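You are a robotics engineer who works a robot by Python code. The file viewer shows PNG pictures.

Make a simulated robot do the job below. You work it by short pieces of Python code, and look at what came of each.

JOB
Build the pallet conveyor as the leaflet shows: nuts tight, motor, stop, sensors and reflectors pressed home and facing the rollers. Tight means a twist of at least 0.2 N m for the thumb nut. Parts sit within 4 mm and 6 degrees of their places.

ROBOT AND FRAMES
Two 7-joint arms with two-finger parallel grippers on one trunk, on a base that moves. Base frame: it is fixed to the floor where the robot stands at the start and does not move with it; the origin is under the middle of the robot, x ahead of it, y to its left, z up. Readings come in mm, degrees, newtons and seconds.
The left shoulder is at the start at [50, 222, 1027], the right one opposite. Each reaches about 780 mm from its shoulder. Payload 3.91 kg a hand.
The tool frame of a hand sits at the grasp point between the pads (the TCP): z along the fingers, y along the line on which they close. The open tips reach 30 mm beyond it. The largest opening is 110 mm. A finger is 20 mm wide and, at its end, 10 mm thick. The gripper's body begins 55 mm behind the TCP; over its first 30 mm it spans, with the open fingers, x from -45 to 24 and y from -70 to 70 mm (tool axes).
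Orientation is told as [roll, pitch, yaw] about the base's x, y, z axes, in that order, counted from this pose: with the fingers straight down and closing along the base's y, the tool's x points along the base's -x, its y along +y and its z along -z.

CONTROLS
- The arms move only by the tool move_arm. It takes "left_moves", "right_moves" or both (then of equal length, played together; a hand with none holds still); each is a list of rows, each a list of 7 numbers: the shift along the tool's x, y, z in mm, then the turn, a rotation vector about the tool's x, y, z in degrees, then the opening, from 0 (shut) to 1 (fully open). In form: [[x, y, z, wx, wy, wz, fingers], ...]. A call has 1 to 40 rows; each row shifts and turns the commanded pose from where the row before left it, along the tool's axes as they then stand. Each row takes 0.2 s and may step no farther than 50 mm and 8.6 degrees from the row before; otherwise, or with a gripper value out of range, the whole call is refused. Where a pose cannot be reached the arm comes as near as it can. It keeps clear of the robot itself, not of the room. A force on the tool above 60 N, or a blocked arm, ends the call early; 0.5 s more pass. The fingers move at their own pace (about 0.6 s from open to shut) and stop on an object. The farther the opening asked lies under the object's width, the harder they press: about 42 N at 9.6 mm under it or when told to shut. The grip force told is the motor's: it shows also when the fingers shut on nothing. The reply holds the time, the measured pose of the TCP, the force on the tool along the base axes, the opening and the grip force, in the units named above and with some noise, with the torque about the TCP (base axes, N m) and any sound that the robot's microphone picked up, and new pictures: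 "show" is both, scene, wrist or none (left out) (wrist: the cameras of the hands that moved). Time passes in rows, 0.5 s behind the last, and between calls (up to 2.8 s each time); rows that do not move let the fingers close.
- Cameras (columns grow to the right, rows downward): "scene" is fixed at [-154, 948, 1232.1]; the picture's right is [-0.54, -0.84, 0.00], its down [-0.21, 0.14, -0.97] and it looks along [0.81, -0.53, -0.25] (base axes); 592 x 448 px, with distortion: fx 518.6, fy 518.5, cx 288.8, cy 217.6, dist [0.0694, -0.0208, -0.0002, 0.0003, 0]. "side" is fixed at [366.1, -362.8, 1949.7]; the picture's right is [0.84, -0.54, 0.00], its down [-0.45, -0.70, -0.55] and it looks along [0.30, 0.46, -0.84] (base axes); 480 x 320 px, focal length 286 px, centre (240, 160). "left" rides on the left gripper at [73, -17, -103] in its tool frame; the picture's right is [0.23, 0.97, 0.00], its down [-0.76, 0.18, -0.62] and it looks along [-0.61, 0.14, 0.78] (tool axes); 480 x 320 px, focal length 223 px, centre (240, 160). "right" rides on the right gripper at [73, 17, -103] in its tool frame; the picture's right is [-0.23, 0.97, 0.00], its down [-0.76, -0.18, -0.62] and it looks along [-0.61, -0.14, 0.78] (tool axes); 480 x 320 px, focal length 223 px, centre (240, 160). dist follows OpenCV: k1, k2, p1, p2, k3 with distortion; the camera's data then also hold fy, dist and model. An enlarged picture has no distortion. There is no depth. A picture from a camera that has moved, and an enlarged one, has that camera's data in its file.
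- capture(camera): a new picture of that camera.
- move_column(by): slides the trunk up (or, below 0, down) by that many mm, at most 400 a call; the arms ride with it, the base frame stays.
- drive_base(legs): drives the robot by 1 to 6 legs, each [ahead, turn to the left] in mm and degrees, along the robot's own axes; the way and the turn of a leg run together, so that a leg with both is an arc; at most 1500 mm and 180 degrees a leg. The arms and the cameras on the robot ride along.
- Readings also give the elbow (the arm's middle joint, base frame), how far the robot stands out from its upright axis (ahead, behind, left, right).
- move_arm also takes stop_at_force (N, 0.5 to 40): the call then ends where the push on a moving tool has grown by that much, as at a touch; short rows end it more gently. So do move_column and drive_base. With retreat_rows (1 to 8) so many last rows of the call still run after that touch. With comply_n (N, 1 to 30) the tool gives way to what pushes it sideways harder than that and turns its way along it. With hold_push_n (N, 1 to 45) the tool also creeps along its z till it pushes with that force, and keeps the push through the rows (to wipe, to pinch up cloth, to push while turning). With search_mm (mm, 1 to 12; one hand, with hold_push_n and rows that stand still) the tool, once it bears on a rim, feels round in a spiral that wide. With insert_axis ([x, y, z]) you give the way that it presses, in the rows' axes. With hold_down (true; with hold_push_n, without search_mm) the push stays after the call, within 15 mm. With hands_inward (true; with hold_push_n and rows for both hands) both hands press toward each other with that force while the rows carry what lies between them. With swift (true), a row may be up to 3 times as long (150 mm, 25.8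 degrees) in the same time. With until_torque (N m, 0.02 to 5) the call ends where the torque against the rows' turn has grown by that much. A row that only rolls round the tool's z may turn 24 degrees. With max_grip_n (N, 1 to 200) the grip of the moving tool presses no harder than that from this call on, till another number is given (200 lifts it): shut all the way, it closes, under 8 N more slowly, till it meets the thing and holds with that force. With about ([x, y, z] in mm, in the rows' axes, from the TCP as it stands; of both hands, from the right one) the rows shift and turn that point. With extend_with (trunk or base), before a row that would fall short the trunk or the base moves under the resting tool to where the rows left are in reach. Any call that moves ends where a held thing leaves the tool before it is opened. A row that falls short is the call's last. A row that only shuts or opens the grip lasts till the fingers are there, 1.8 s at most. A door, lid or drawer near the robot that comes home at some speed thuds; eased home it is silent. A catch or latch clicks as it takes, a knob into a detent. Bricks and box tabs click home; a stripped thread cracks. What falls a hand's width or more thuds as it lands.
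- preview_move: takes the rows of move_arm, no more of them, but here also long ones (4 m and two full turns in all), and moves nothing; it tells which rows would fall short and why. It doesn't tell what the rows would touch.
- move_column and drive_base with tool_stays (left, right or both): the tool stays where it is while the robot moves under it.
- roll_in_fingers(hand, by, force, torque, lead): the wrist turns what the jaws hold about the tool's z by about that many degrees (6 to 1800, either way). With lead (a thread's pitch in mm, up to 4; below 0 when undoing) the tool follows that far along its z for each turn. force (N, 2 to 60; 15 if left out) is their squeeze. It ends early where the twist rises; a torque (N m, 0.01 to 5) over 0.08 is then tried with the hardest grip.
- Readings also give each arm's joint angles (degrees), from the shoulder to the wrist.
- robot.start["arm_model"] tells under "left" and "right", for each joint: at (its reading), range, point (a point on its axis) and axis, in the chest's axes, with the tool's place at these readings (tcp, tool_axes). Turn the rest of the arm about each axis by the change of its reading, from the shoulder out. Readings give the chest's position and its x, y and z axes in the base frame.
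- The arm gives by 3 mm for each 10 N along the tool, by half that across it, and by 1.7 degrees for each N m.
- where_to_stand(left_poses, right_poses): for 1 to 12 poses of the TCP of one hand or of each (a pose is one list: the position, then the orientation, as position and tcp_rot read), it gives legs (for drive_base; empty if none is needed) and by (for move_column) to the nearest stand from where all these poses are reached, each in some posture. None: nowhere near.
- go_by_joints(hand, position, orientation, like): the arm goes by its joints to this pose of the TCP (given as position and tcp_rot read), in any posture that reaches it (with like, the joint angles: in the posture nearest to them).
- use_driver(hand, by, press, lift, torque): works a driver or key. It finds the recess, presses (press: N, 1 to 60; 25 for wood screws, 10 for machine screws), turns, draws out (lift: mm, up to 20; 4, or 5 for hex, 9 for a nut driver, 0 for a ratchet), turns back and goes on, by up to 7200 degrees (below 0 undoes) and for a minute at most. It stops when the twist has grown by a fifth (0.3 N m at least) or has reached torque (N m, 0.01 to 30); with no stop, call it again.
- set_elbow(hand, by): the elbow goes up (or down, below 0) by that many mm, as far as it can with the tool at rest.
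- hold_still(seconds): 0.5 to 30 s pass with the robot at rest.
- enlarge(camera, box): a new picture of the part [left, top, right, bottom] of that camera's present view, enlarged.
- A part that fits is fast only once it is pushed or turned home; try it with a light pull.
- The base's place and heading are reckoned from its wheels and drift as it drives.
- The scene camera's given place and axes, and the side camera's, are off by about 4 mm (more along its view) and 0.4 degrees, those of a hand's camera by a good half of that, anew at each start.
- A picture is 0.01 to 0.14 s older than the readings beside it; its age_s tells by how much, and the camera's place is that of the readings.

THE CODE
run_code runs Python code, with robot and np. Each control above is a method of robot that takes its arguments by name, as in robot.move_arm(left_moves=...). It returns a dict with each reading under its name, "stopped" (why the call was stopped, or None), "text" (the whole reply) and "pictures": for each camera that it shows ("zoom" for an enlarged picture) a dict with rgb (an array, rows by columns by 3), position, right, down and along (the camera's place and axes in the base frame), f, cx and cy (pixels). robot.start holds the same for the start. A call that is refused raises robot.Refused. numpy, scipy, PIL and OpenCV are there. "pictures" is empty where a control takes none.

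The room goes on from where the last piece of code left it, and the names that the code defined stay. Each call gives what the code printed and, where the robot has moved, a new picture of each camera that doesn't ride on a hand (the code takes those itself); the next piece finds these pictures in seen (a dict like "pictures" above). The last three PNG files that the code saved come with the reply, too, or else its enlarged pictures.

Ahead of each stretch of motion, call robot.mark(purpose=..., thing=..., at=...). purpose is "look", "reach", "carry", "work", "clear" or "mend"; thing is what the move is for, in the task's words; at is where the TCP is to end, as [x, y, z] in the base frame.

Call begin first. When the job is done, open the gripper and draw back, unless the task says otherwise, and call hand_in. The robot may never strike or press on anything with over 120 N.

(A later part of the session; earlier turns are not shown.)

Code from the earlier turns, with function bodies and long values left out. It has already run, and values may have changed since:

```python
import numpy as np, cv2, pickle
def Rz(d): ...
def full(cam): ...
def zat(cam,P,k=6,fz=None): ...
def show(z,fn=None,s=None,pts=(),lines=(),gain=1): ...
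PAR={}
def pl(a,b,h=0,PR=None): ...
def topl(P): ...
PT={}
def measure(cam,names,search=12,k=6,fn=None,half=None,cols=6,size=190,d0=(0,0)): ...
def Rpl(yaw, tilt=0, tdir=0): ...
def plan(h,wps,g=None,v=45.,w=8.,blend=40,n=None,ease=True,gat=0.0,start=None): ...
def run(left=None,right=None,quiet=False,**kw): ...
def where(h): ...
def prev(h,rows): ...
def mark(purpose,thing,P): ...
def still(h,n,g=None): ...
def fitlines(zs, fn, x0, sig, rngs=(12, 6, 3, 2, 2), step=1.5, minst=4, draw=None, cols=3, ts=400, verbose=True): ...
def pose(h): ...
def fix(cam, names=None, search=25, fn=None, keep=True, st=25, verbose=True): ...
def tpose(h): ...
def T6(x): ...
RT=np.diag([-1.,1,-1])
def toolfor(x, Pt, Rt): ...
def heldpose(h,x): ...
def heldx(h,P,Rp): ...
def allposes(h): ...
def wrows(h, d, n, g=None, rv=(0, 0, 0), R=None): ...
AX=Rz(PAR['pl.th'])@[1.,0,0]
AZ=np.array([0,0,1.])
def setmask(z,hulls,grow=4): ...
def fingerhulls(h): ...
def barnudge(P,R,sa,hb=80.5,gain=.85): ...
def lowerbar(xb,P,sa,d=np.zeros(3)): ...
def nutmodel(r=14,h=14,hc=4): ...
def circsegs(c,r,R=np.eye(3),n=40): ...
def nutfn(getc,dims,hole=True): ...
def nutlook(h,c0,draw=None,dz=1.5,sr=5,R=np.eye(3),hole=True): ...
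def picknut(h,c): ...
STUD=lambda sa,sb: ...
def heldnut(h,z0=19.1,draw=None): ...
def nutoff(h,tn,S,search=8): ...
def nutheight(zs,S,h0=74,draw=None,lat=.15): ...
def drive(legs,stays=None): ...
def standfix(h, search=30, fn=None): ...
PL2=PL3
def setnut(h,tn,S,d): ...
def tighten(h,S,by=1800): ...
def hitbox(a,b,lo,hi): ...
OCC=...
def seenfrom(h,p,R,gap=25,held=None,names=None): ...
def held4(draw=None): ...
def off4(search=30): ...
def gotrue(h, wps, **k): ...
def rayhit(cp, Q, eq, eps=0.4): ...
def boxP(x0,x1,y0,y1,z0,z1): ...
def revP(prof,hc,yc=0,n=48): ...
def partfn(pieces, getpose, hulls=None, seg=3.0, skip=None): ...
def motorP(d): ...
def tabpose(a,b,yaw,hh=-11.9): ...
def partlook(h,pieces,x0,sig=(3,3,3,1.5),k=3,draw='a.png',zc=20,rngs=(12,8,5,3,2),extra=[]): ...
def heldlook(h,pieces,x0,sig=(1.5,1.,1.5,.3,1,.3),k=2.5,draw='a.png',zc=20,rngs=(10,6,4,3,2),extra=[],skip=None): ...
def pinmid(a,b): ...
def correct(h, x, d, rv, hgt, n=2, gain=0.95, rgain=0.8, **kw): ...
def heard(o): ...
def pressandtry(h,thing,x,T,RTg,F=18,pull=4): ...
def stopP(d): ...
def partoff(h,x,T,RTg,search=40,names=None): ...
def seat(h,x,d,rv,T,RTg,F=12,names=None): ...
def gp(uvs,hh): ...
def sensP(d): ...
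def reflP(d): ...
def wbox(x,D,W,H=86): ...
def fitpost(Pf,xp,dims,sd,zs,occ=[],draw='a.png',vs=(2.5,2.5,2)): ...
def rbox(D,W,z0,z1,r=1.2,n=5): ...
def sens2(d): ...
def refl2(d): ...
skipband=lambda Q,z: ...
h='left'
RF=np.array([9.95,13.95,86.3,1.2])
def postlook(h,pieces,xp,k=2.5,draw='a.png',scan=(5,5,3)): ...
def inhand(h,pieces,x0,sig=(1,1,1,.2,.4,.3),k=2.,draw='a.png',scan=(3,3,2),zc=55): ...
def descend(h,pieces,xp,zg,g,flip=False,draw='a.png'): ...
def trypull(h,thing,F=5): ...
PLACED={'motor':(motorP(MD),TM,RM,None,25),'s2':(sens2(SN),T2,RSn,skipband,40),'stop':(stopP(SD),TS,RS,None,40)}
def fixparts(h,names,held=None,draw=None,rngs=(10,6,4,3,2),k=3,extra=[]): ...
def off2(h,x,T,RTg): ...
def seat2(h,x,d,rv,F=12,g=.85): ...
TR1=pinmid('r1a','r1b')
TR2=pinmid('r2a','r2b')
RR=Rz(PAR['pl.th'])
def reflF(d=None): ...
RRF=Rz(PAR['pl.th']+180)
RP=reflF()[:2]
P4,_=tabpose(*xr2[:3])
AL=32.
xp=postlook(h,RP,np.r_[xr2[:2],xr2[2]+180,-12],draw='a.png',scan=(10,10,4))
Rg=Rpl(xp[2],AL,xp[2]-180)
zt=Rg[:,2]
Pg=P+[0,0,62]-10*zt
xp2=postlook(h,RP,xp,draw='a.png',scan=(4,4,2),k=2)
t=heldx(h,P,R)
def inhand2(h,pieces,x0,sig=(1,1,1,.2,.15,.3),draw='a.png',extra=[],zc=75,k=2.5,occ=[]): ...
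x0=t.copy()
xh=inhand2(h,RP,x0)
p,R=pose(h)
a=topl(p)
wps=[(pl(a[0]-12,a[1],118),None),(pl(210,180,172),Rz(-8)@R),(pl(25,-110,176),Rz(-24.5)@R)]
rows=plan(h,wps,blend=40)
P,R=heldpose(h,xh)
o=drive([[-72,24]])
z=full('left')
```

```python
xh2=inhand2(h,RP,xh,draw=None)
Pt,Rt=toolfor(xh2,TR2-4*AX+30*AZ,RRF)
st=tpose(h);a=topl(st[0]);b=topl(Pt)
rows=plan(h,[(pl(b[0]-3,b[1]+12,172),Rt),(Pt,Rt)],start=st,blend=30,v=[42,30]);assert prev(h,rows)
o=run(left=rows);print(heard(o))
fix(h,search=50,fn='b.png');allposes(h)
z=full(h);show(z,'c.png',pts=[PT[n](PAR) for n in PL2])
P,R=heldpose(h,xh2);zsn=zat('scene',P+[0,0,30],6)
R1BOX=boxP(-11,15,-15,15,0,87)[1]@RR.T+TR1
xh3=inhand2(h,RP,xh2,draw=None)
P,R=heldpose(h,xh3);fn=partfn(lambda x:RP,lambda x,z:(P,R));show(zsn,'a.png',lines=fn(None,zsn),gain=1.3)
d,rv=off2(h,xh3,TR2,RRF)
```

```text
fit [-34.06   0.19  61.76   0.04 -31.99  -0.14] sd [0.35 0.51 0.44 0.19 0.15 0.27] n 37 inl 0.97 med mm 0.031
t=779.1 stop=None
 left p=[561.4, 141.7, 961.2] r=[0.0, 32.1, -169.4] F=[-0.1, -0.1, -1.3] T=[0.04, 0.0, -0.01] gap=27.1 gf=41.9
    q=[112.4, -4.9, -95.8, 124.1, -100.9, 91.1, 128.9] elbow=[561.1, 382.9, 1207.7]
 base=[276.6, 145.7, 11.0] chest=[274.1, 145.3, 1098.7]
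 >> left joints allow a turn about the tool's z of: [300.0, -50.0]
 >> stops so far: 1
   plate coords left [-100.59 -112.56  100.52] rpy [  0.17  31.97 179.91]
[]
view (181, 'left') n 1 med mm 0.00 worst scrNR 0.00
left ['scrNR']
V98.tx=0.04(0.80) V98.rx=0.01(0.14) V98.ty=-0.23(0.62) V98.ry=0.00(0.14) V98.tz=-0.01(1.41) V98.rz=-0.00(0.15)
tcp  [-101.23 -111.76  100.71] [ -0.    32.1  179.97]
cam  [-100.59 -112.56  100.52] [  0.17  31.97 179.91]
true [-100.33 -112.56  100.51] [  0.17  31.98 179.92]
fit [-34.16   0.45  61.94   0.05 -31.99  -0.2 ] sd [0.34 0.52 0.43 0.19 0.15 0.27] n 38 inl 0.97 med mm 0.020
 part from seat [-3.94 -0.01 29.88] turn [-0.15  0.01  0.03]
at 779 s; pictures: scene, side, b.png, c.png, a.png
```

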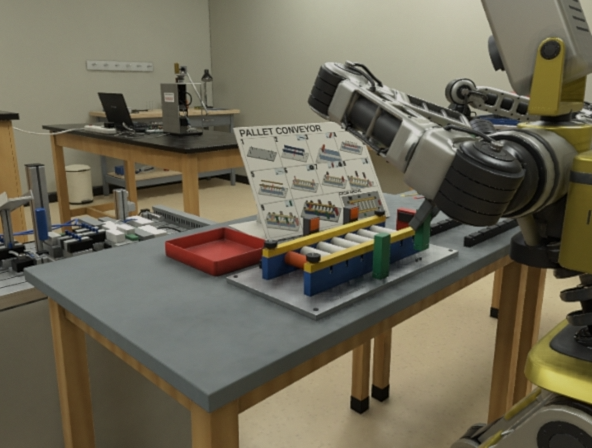

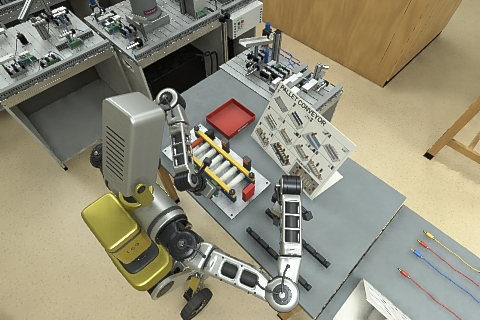

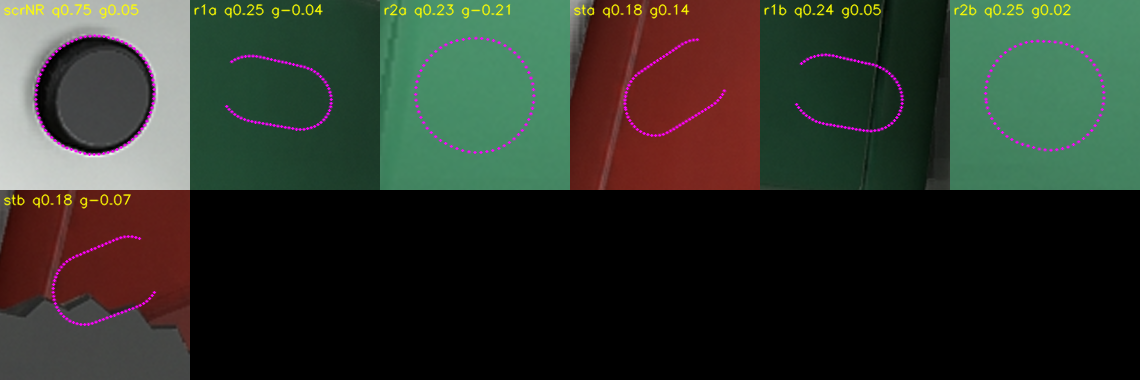

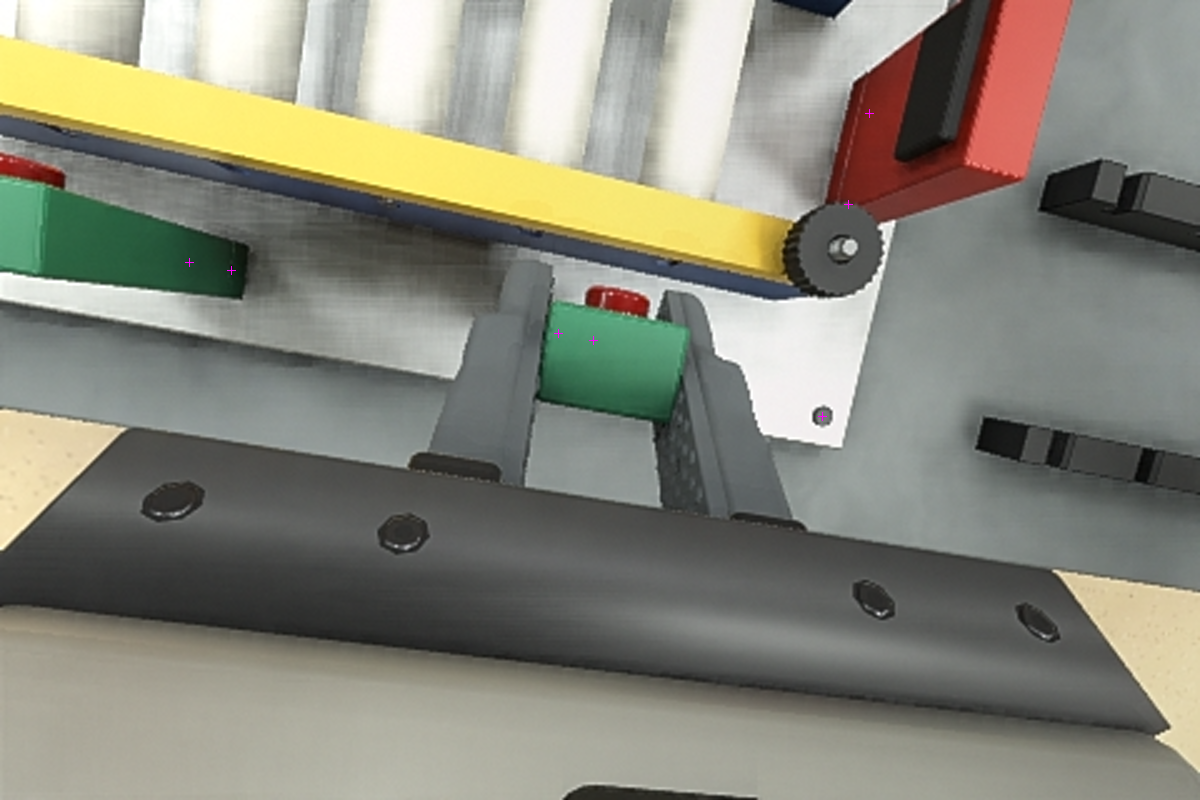

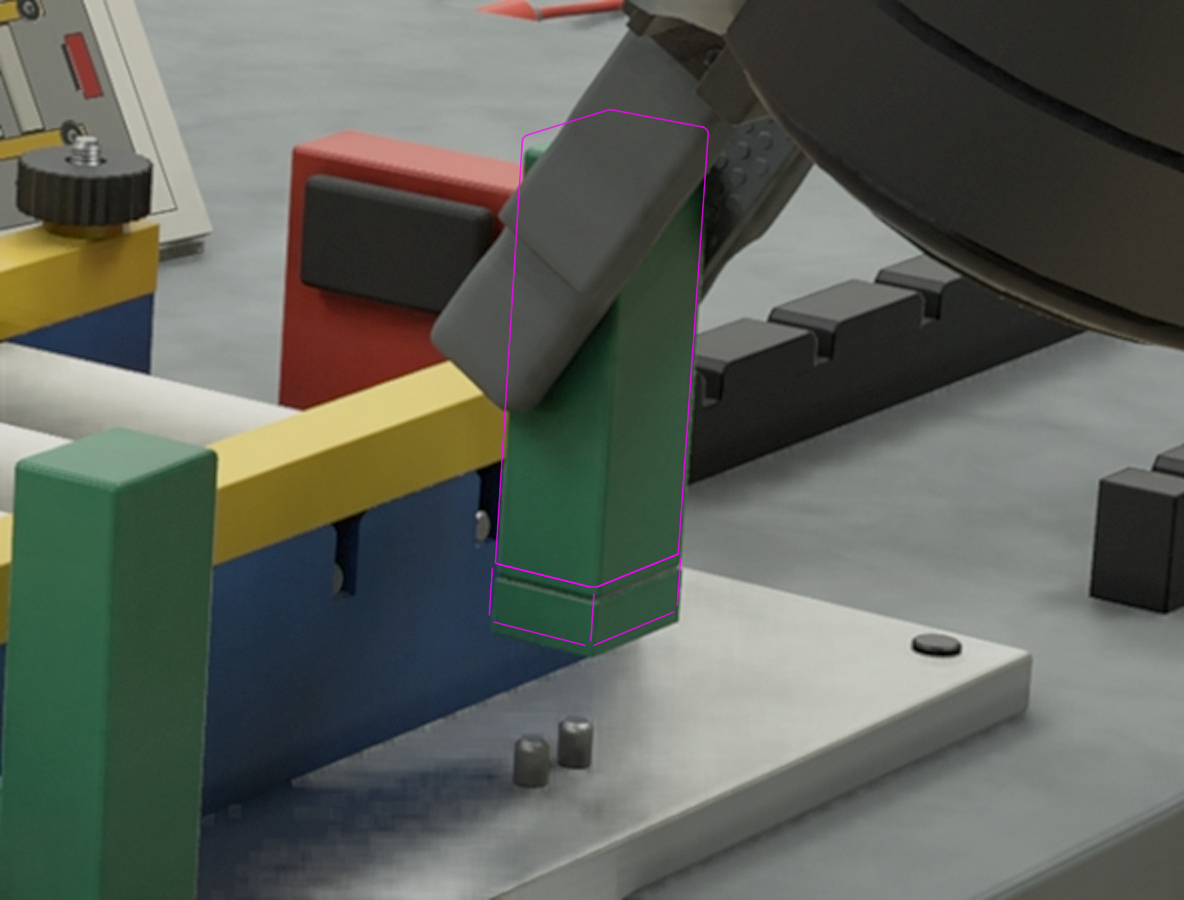

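```python
NUTNR=boxP(-13,13,-13,13,58,78)[1]@RR.T+pl(-55.3,-176.1,0)
def fixlast(x,draw=None):
    fixparts(h,['r1','stop'],held=[NUTNR],k=2.5,draw=draw)
    r=measure(h,['scrNR'],8);print(' scrNR off',np.round(r['scrNR']['d']*r['scrNR']['mmpp'],2))
    P,R=heldpose(h,x);z=zat('scene',P+[0,0,30],6)
    x=inhand2(h,RP,x,sig=(.6,.3,.6,.15,.4,.2),draw='a.png',extra=[z],occ=[R1BOX])
    return (x,)+off2(h,x,TR2,RRF)
x0=xh2.copy();x0[1]=-.1;x0[3]=x0[5]=0
xh,d,rv=fixlast(x0,'b.png');allposes(h)
```

```text
fit [0.44 0.2  1.24 0.08 0.07 0.04] sd [0.39 0.19 0.2  0.07 0.08 0.04] n 544 inl 0.83 med mm 0.093
 scrNR off [0.22 0.17]
fit [-34.69   0.04  62.72   0.04 -31.95   0.07] sd [0.13 0.21 0.18 0.13 0.12 0.17] n 185 inl 0.92 med mm 0.117
 part from seat [-4.15 -0.42 27.82] turn [-0.14 -0.12 -0.25]
tcp  [-101.23 -111.76  100.71] [ -0.    32.1  179.97]
cam  [-100.59 -112.56  100.52] [  0.17  31.97 179.91]
true [-100.62 -113.32   99.38] [  0.23  32.07 179.93]
at 779 s; pictures: b.png, a.png
```

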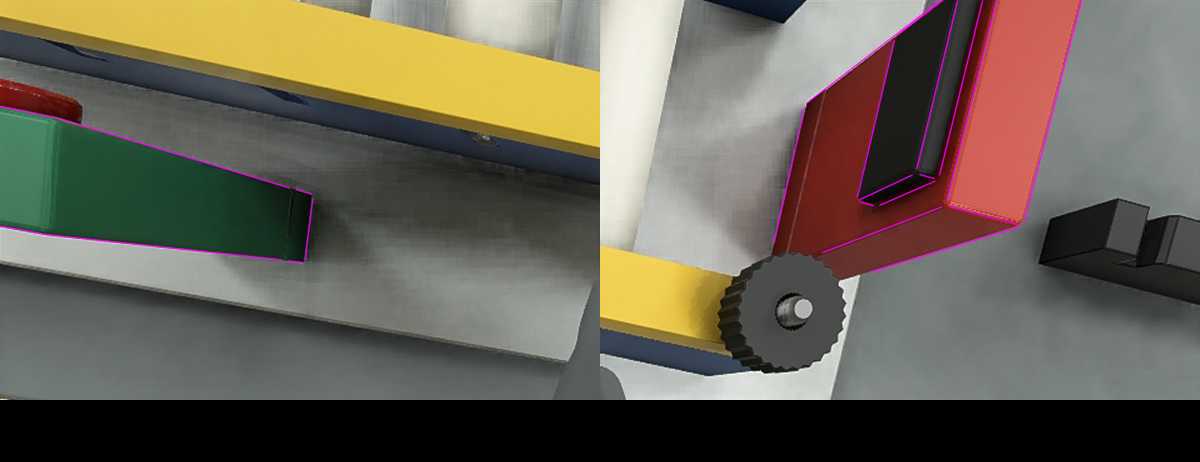

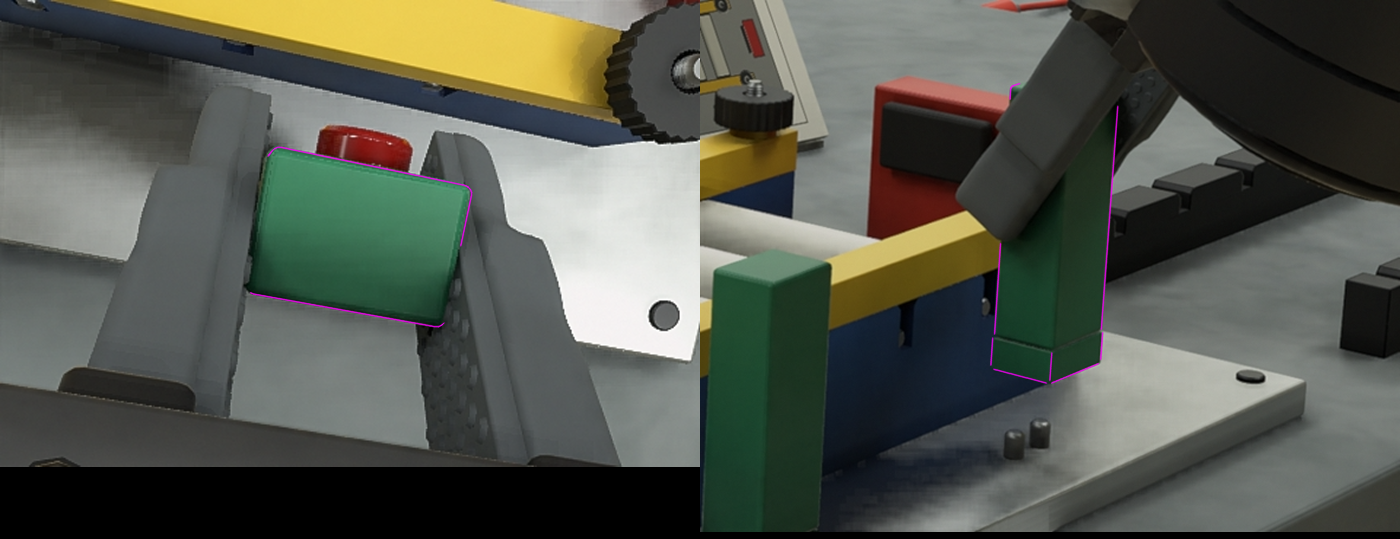

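```python
o=correct(h,xh,d,rv,11.5);print(o['left_ft_force'])
xh,d,rv=fixlast(xh)
if np.linalg.norm(d[:2])<1.6:
    o=seat2(h,xh,d,rv,F=16)
    xh_,d,rv=fixlast(xh)
z=zat('scene',TR2+[0,0,25],6);show(z,'b.png',gain=1.3)
```

```text
[0.9, 0.5, -0.8]
fit [ 0.47  0.23  0.39  0.04  0.12 -0.03] sd [0.37 0.18 0.23 0.07 0.08 0.04] n 474 inl 0.77 med mm 0.082
 scrNR off [0.02 0.34]
fit [-34.79   0.14  62.97   0.07 -31.89   0.11] sd [0.13 0.21 0.17 0.14 0.13 0.18] n 181 inl 0.88 med mm 0.077
 part from seat [-1.1   0.49 11.78] turn [-0.04 -0.11 -0.32]
None [-3.0, 2.4, 14.2] [0.15, 0.13, 0.0] ['heard: snap'] [566.1, 142.1, 934.3]
fit [1.01 1.05 1.07 0.1  0.05 0.07] sd [0.36 0.18 0.23 0.08 0.08 0.04] n 425 inl 0.77 med mm 0.093
 scrNR off [0.05 0.4 ]
fit [-34.78  -0.01  62.97   0.06 -31.88   0.13] sd [0.13 0.22 0.18 0.14 0.13 0.18] n 183 inl 0.90 med mm 0.079
 part from seat [0.03 0.31 0.36] turn [ 0.01 -0.2   0.1 ]
at 782 s; pictures: scene, side, a.png, b.png
```

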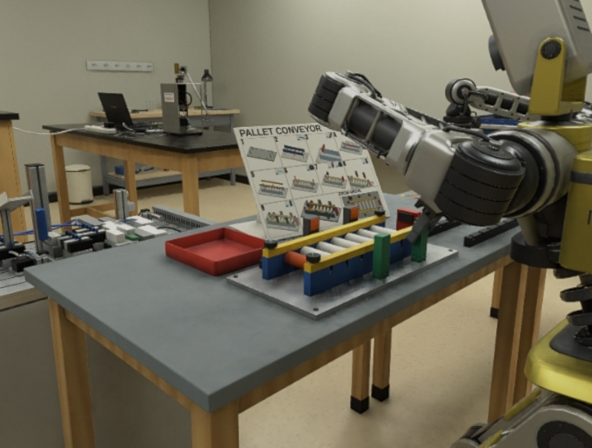

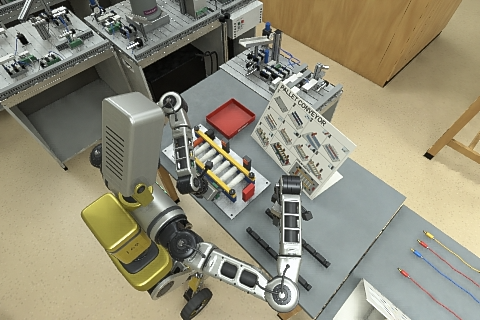

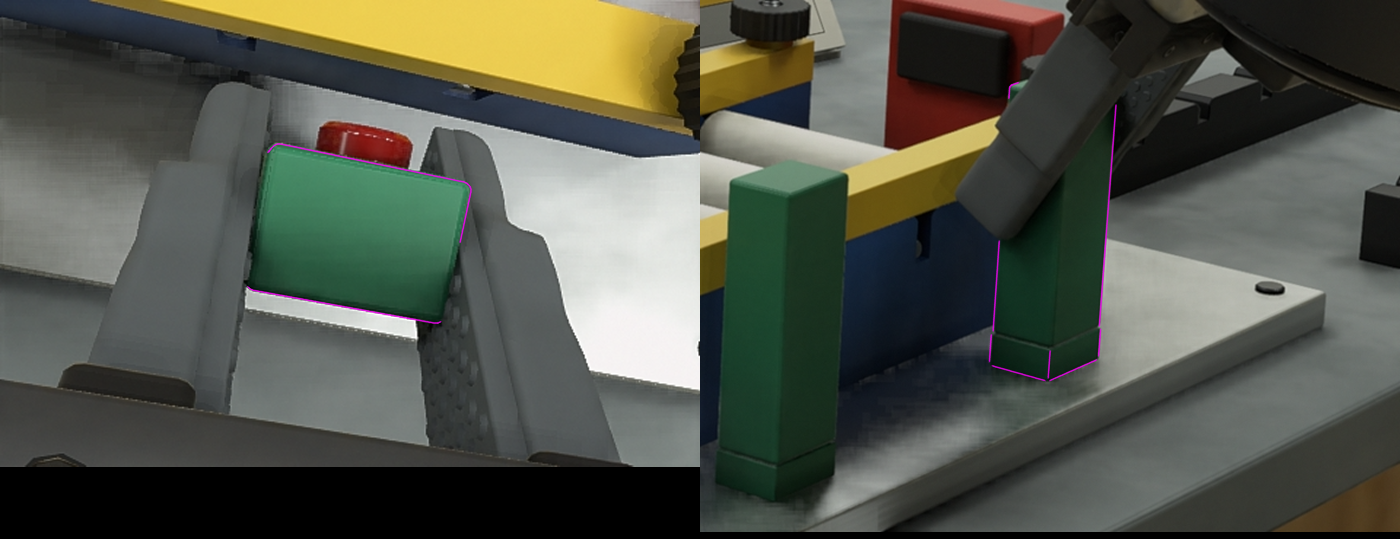

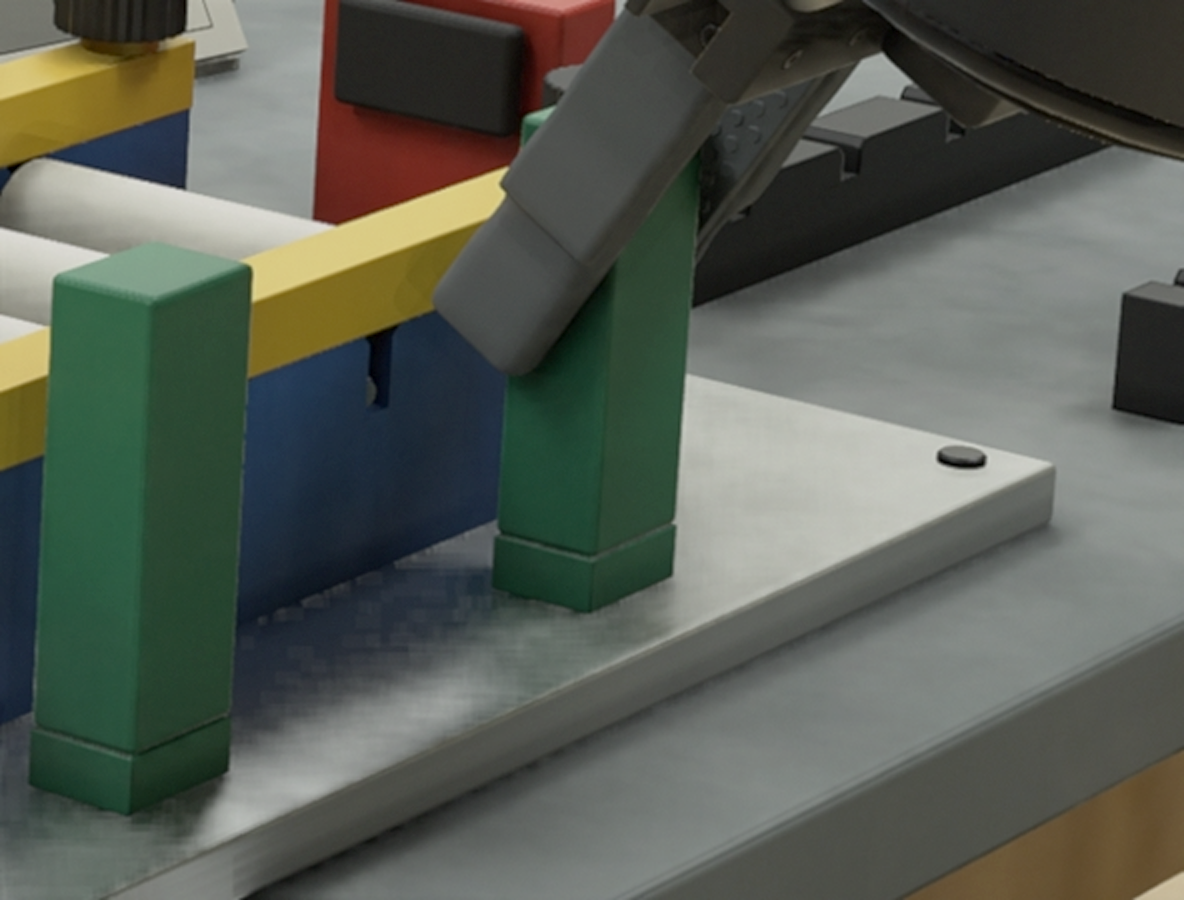

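```python
p,R=pose(h);a=topl(p)
mark('clear','reflector',pl(-50,60,205))
o=run(left=wrows(h,2.5*AZ,1,g=0.0)+still(h,1,0.45),quiet=True);print(heard(o),o['left_finger_gap'],o['left_ft_force'])
p,R=pose(h);a=topl(p)
rows=plan(h,[(pl(a[0]-8,a[1],165),None),(pl(-50,60,205),Rpl(180,24,0))],blend=25);assert prev(h,rows)
o=run(left=rows);print(heard(o))
fix(h,search=50)
z=full(h);show(z,'a.png')
show(zat('side',pl(0,0,30),3.2),'b.png')
show(zat('scene',pl(0,0,40),2.2),'c.png')
```

```text
[] 49.5 [0.5, 0.8, 0.4]
t=784.8 stop=None
 left p=[579.4, 319.8, 1065.2] r=[-0.1, 23.9, -169.7] F=[-0.2, -0.4, 0.6] T=[-0.01, -0.02, 0.0] gap=49.5 gf=0.0
    q=[113.8, 40.0, -79.7, 132.9, -83.0, 97.4, 92.9] elbow=[464.2, 590.3, 1200.8]
 base=[276.6, 145.7, 11.0] chest=[275.7, 147.9, 1101.2]
 >> left joints allow a turn about the tool's z of: [260.0, -80.0]
 >> stops so far: 1
   plate coords left [-48.78  59.91 204.89] rpy [  0.    23.84 179.85]
[]
view (186, 'left') n 3 med mm 0.03 worst scrNR 0.04
left ['scrFR', 'scrNL', 'scrNR']
V101.tx=0.11(0.62) V101.rx=0.06(0.05) V101.ty=1.13(0.33) V101.ry=-0.04(0.07) V101.tz=1.48(0.18) V101.rz=-0.04(0.02)
at 785 s; pictures: scene, side, a.png, b.png, c.png
```

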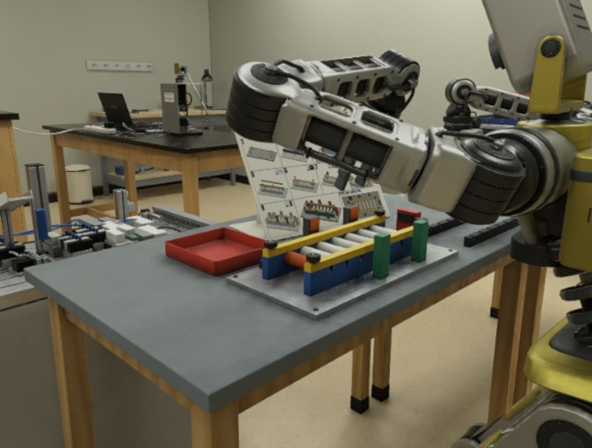

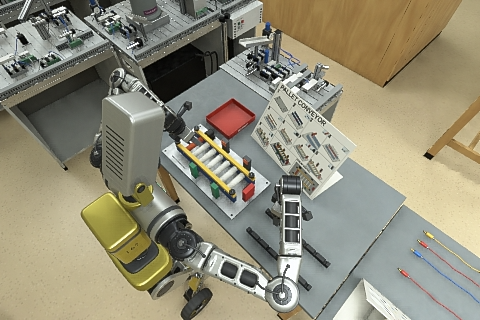

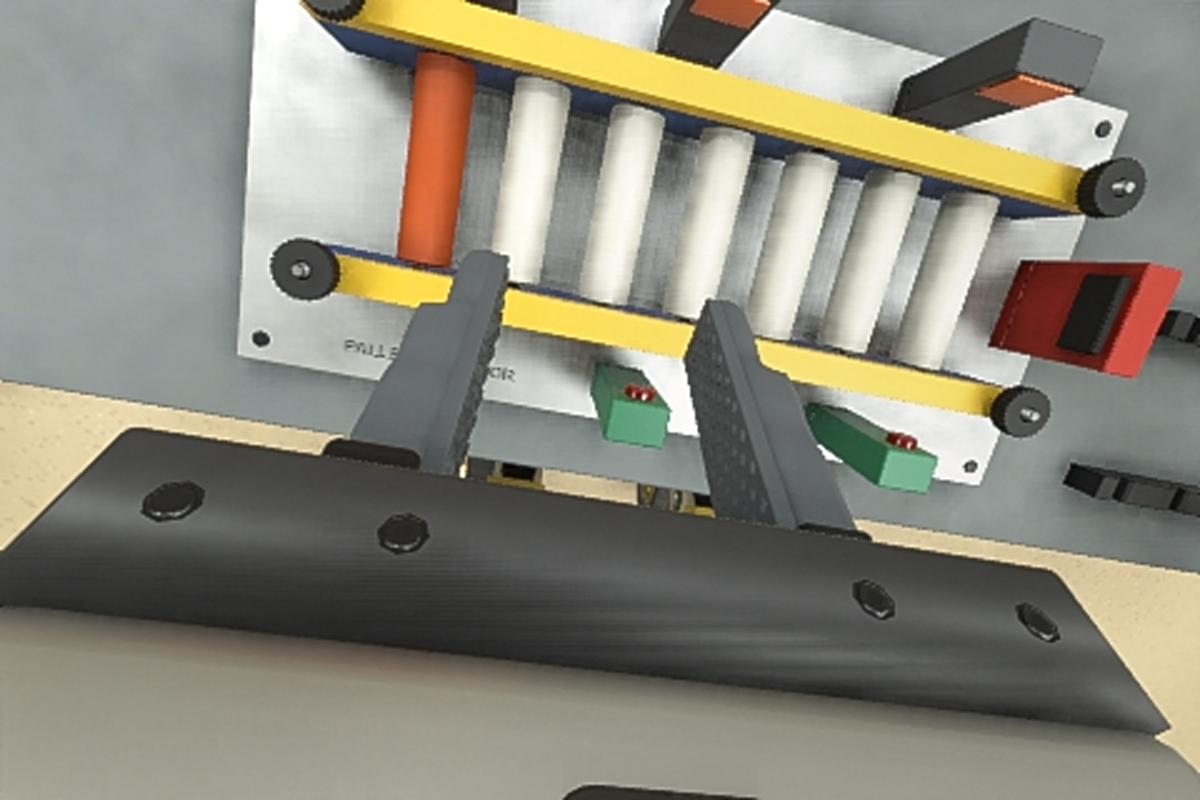

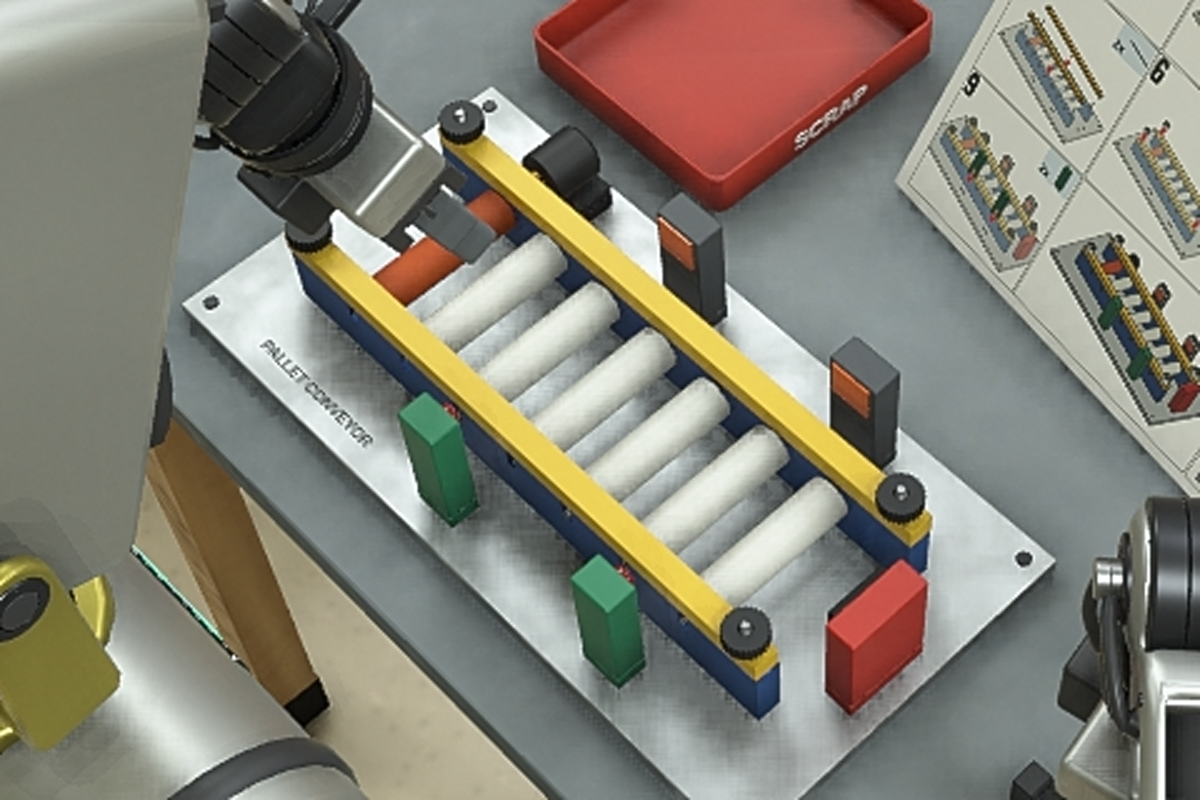

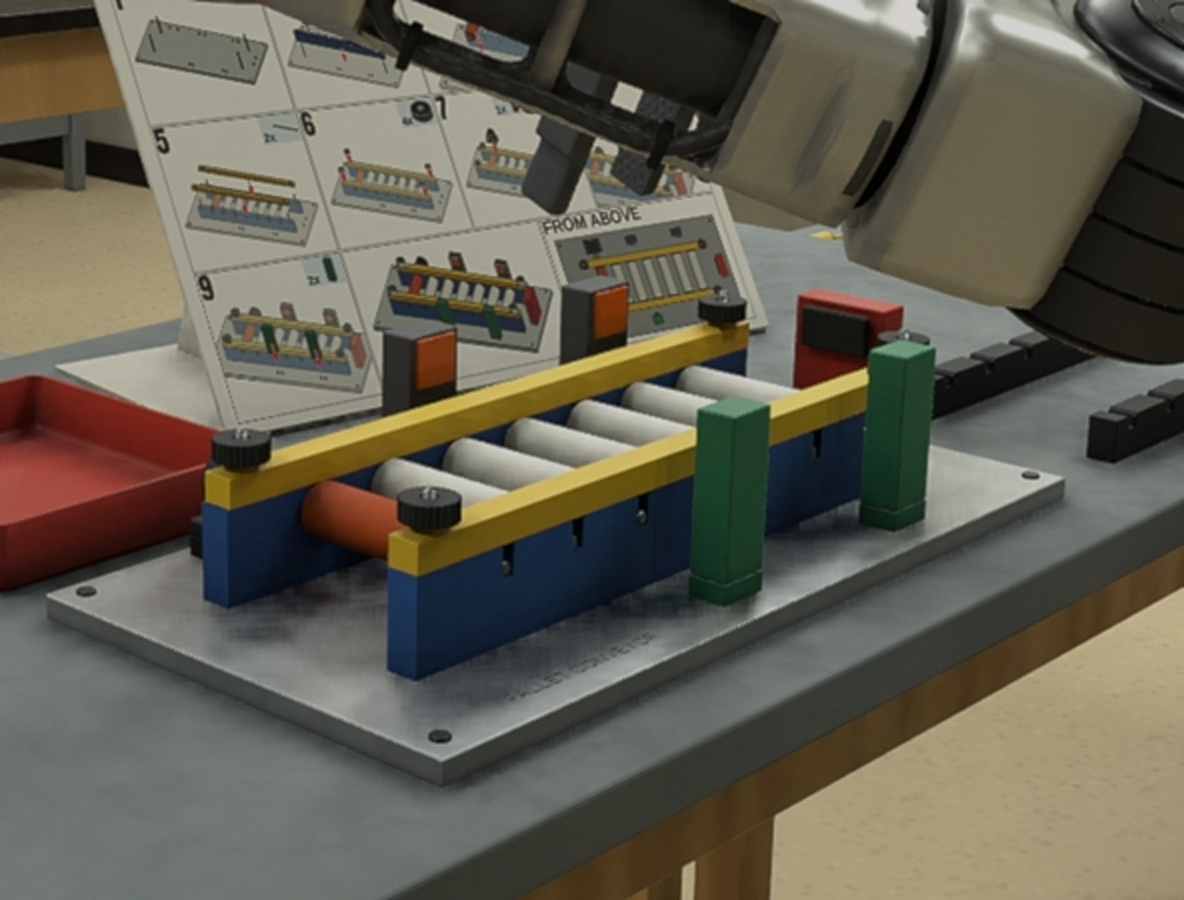

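```python
PLACED['r2']=(refl2(RF)[:2],TR2,RR,skipband,40)
RAILS=[np.array([pl(*q) for q in boxP(lo[0],hi[0],lo[1],hi[1],lo[2],hi[2])[1]]) for lo,hi in OCC]
FH=fingerhulls('left')
def hullof(n): pcs,P,Rp,_,_=PLACED[n];return np.vstack([q for k,q in pcs])@Rp.T+P
for n,cams in dict(motor=['side'],stop=['side','scene','left'],s1=['side','scene'],s2=['side','scene','left'],r1=['side','scene','left'],r2=['side','scene','left']).items():
    pcs,P,Rp,sk,zc_=PLACED[n];zs=[zat(c,P+[0,0,zc_],6 if c!='left' else 3) for c in cams];oth=[hullof(m) for m in PLACED if m!=n]
    def gp(x,z_):
        t,Rr=T6(x);return P+RR@t,RR@Rr@RR.T@Rp
    fn=partfn(lambda x:pcs,gp,hulls=lambda z_:RAILS+oth+FH,skip=sk)
    x=fitlines(zs,fn,np.zeros(6),[2,2,2 if len(cams)>1 else .7,2,2,3],rngs=(5,3,2,2),step=1,minst=3,verbose=False)
    print(n,'shift mm',np.round(x[:3],1),'turn deg',np.round(x[3:],1))
for sa,sb in[(1,1),(1,-1),(-1,1),(-1,-1)]:
    S=STUD(sa,sb);zs=[zat('scene',S,6)] if (sa,sb)!=(-1,-1) else [zat('left',S,6),zat('side',S,6)]
    print(sa,sb,end='');nutheight(zs,S,h0=72.6,lat=.2)
a0=robot.start['pictures']['side']['rgb'];a1=full('side')['rgb']
import PIL.Image as I
I.fromarray(np.vstack([a0,a1])).resize((960,1280),I.LANCZOS).save('a.png')
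```

```text
motor shift mm [-0.4 -0.3  0. ] turn deg [ 0.6 -0.5  0.4]
stop shift mm [-0.2 -0.2 -0.2] turn deg [-0.2  0.  -0.2]
s1 shift mm [-0.1 -0.   0.2] turn deg [-0.1 -0.1  0.2]
s2 shift mm [ 0.1 -0.   0.2] turn deg [-0.2 -0.3  0.6]
r1 shift mm [0.  0.1 0.1] turn deg [ 0.1 -0.  -0. ]
r2 shift mm [0.  0.  0.2] turn deg [ 0.   0.  -0.2]
1 1fit [0.02 0.08 0.25] sd [0.17 0.12 0.09] n 193 inl 0.80 med mm 0.188
 nut top h=72.85 (seated 72.3)
1 -1fit [0.04 0.06 0.26] sd [0.15 0.15 0.09] n 182 inl 0.80 med mm 0.185
 nut top h=72.86 (seated 72.3)
-1 1fit [0.   0.06 0.27] sd [0.17 0.13 0.09] n 195 inl 0.82 med mm 0.170
 nut top h=72.87 (seated 72.3)
-1 -1fit [ 0.02 -0.08 -0.07] sd [0.04 0.08 0.09] n 387 inl 0.77 med mm 0.197
 nut top h=72.53 (seated 72.3)
at 785 s; pictures: a.png
```

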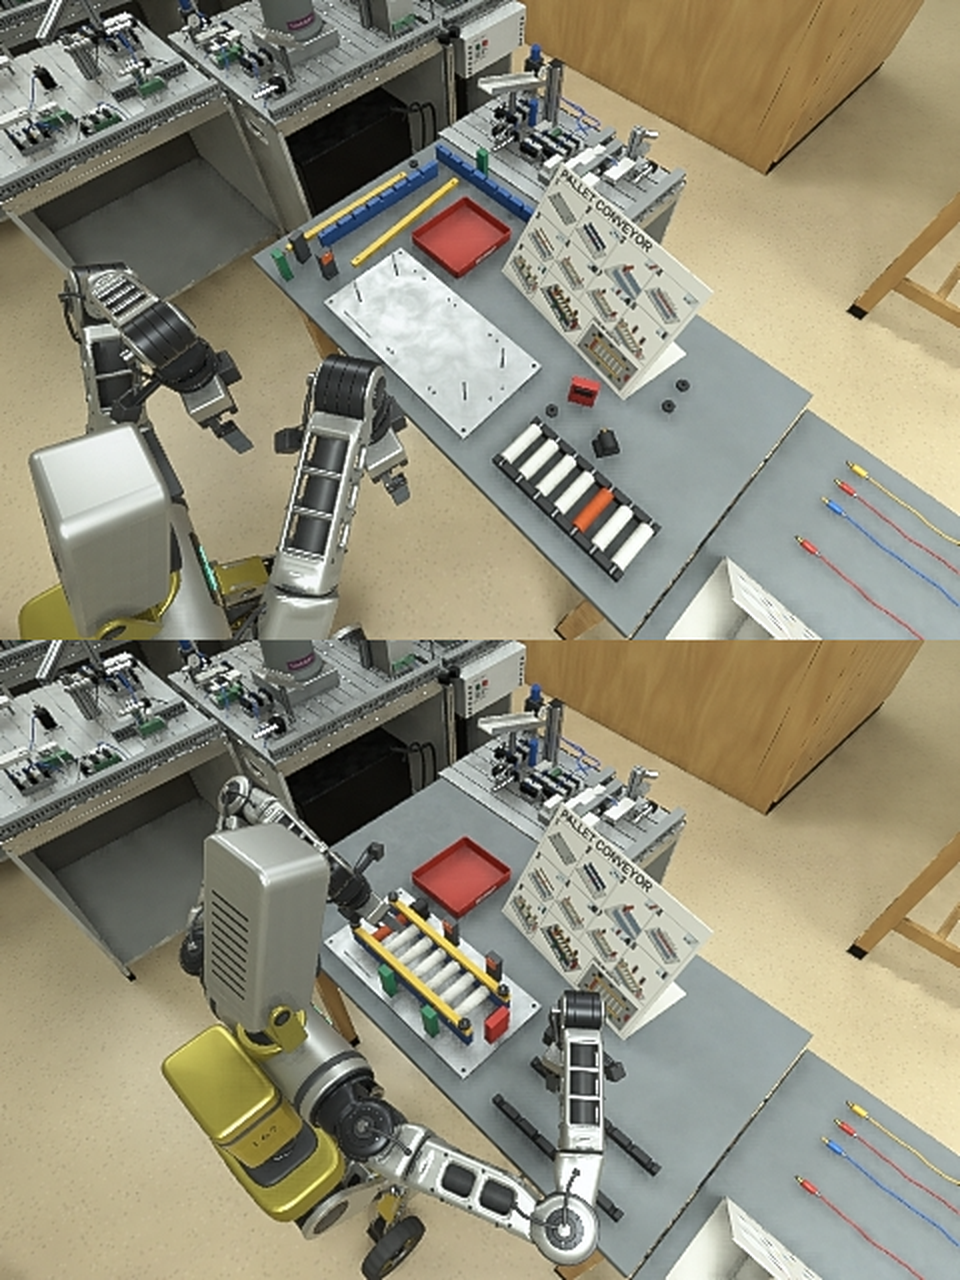

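Request:
hand_in()

```text
Handed in.
```

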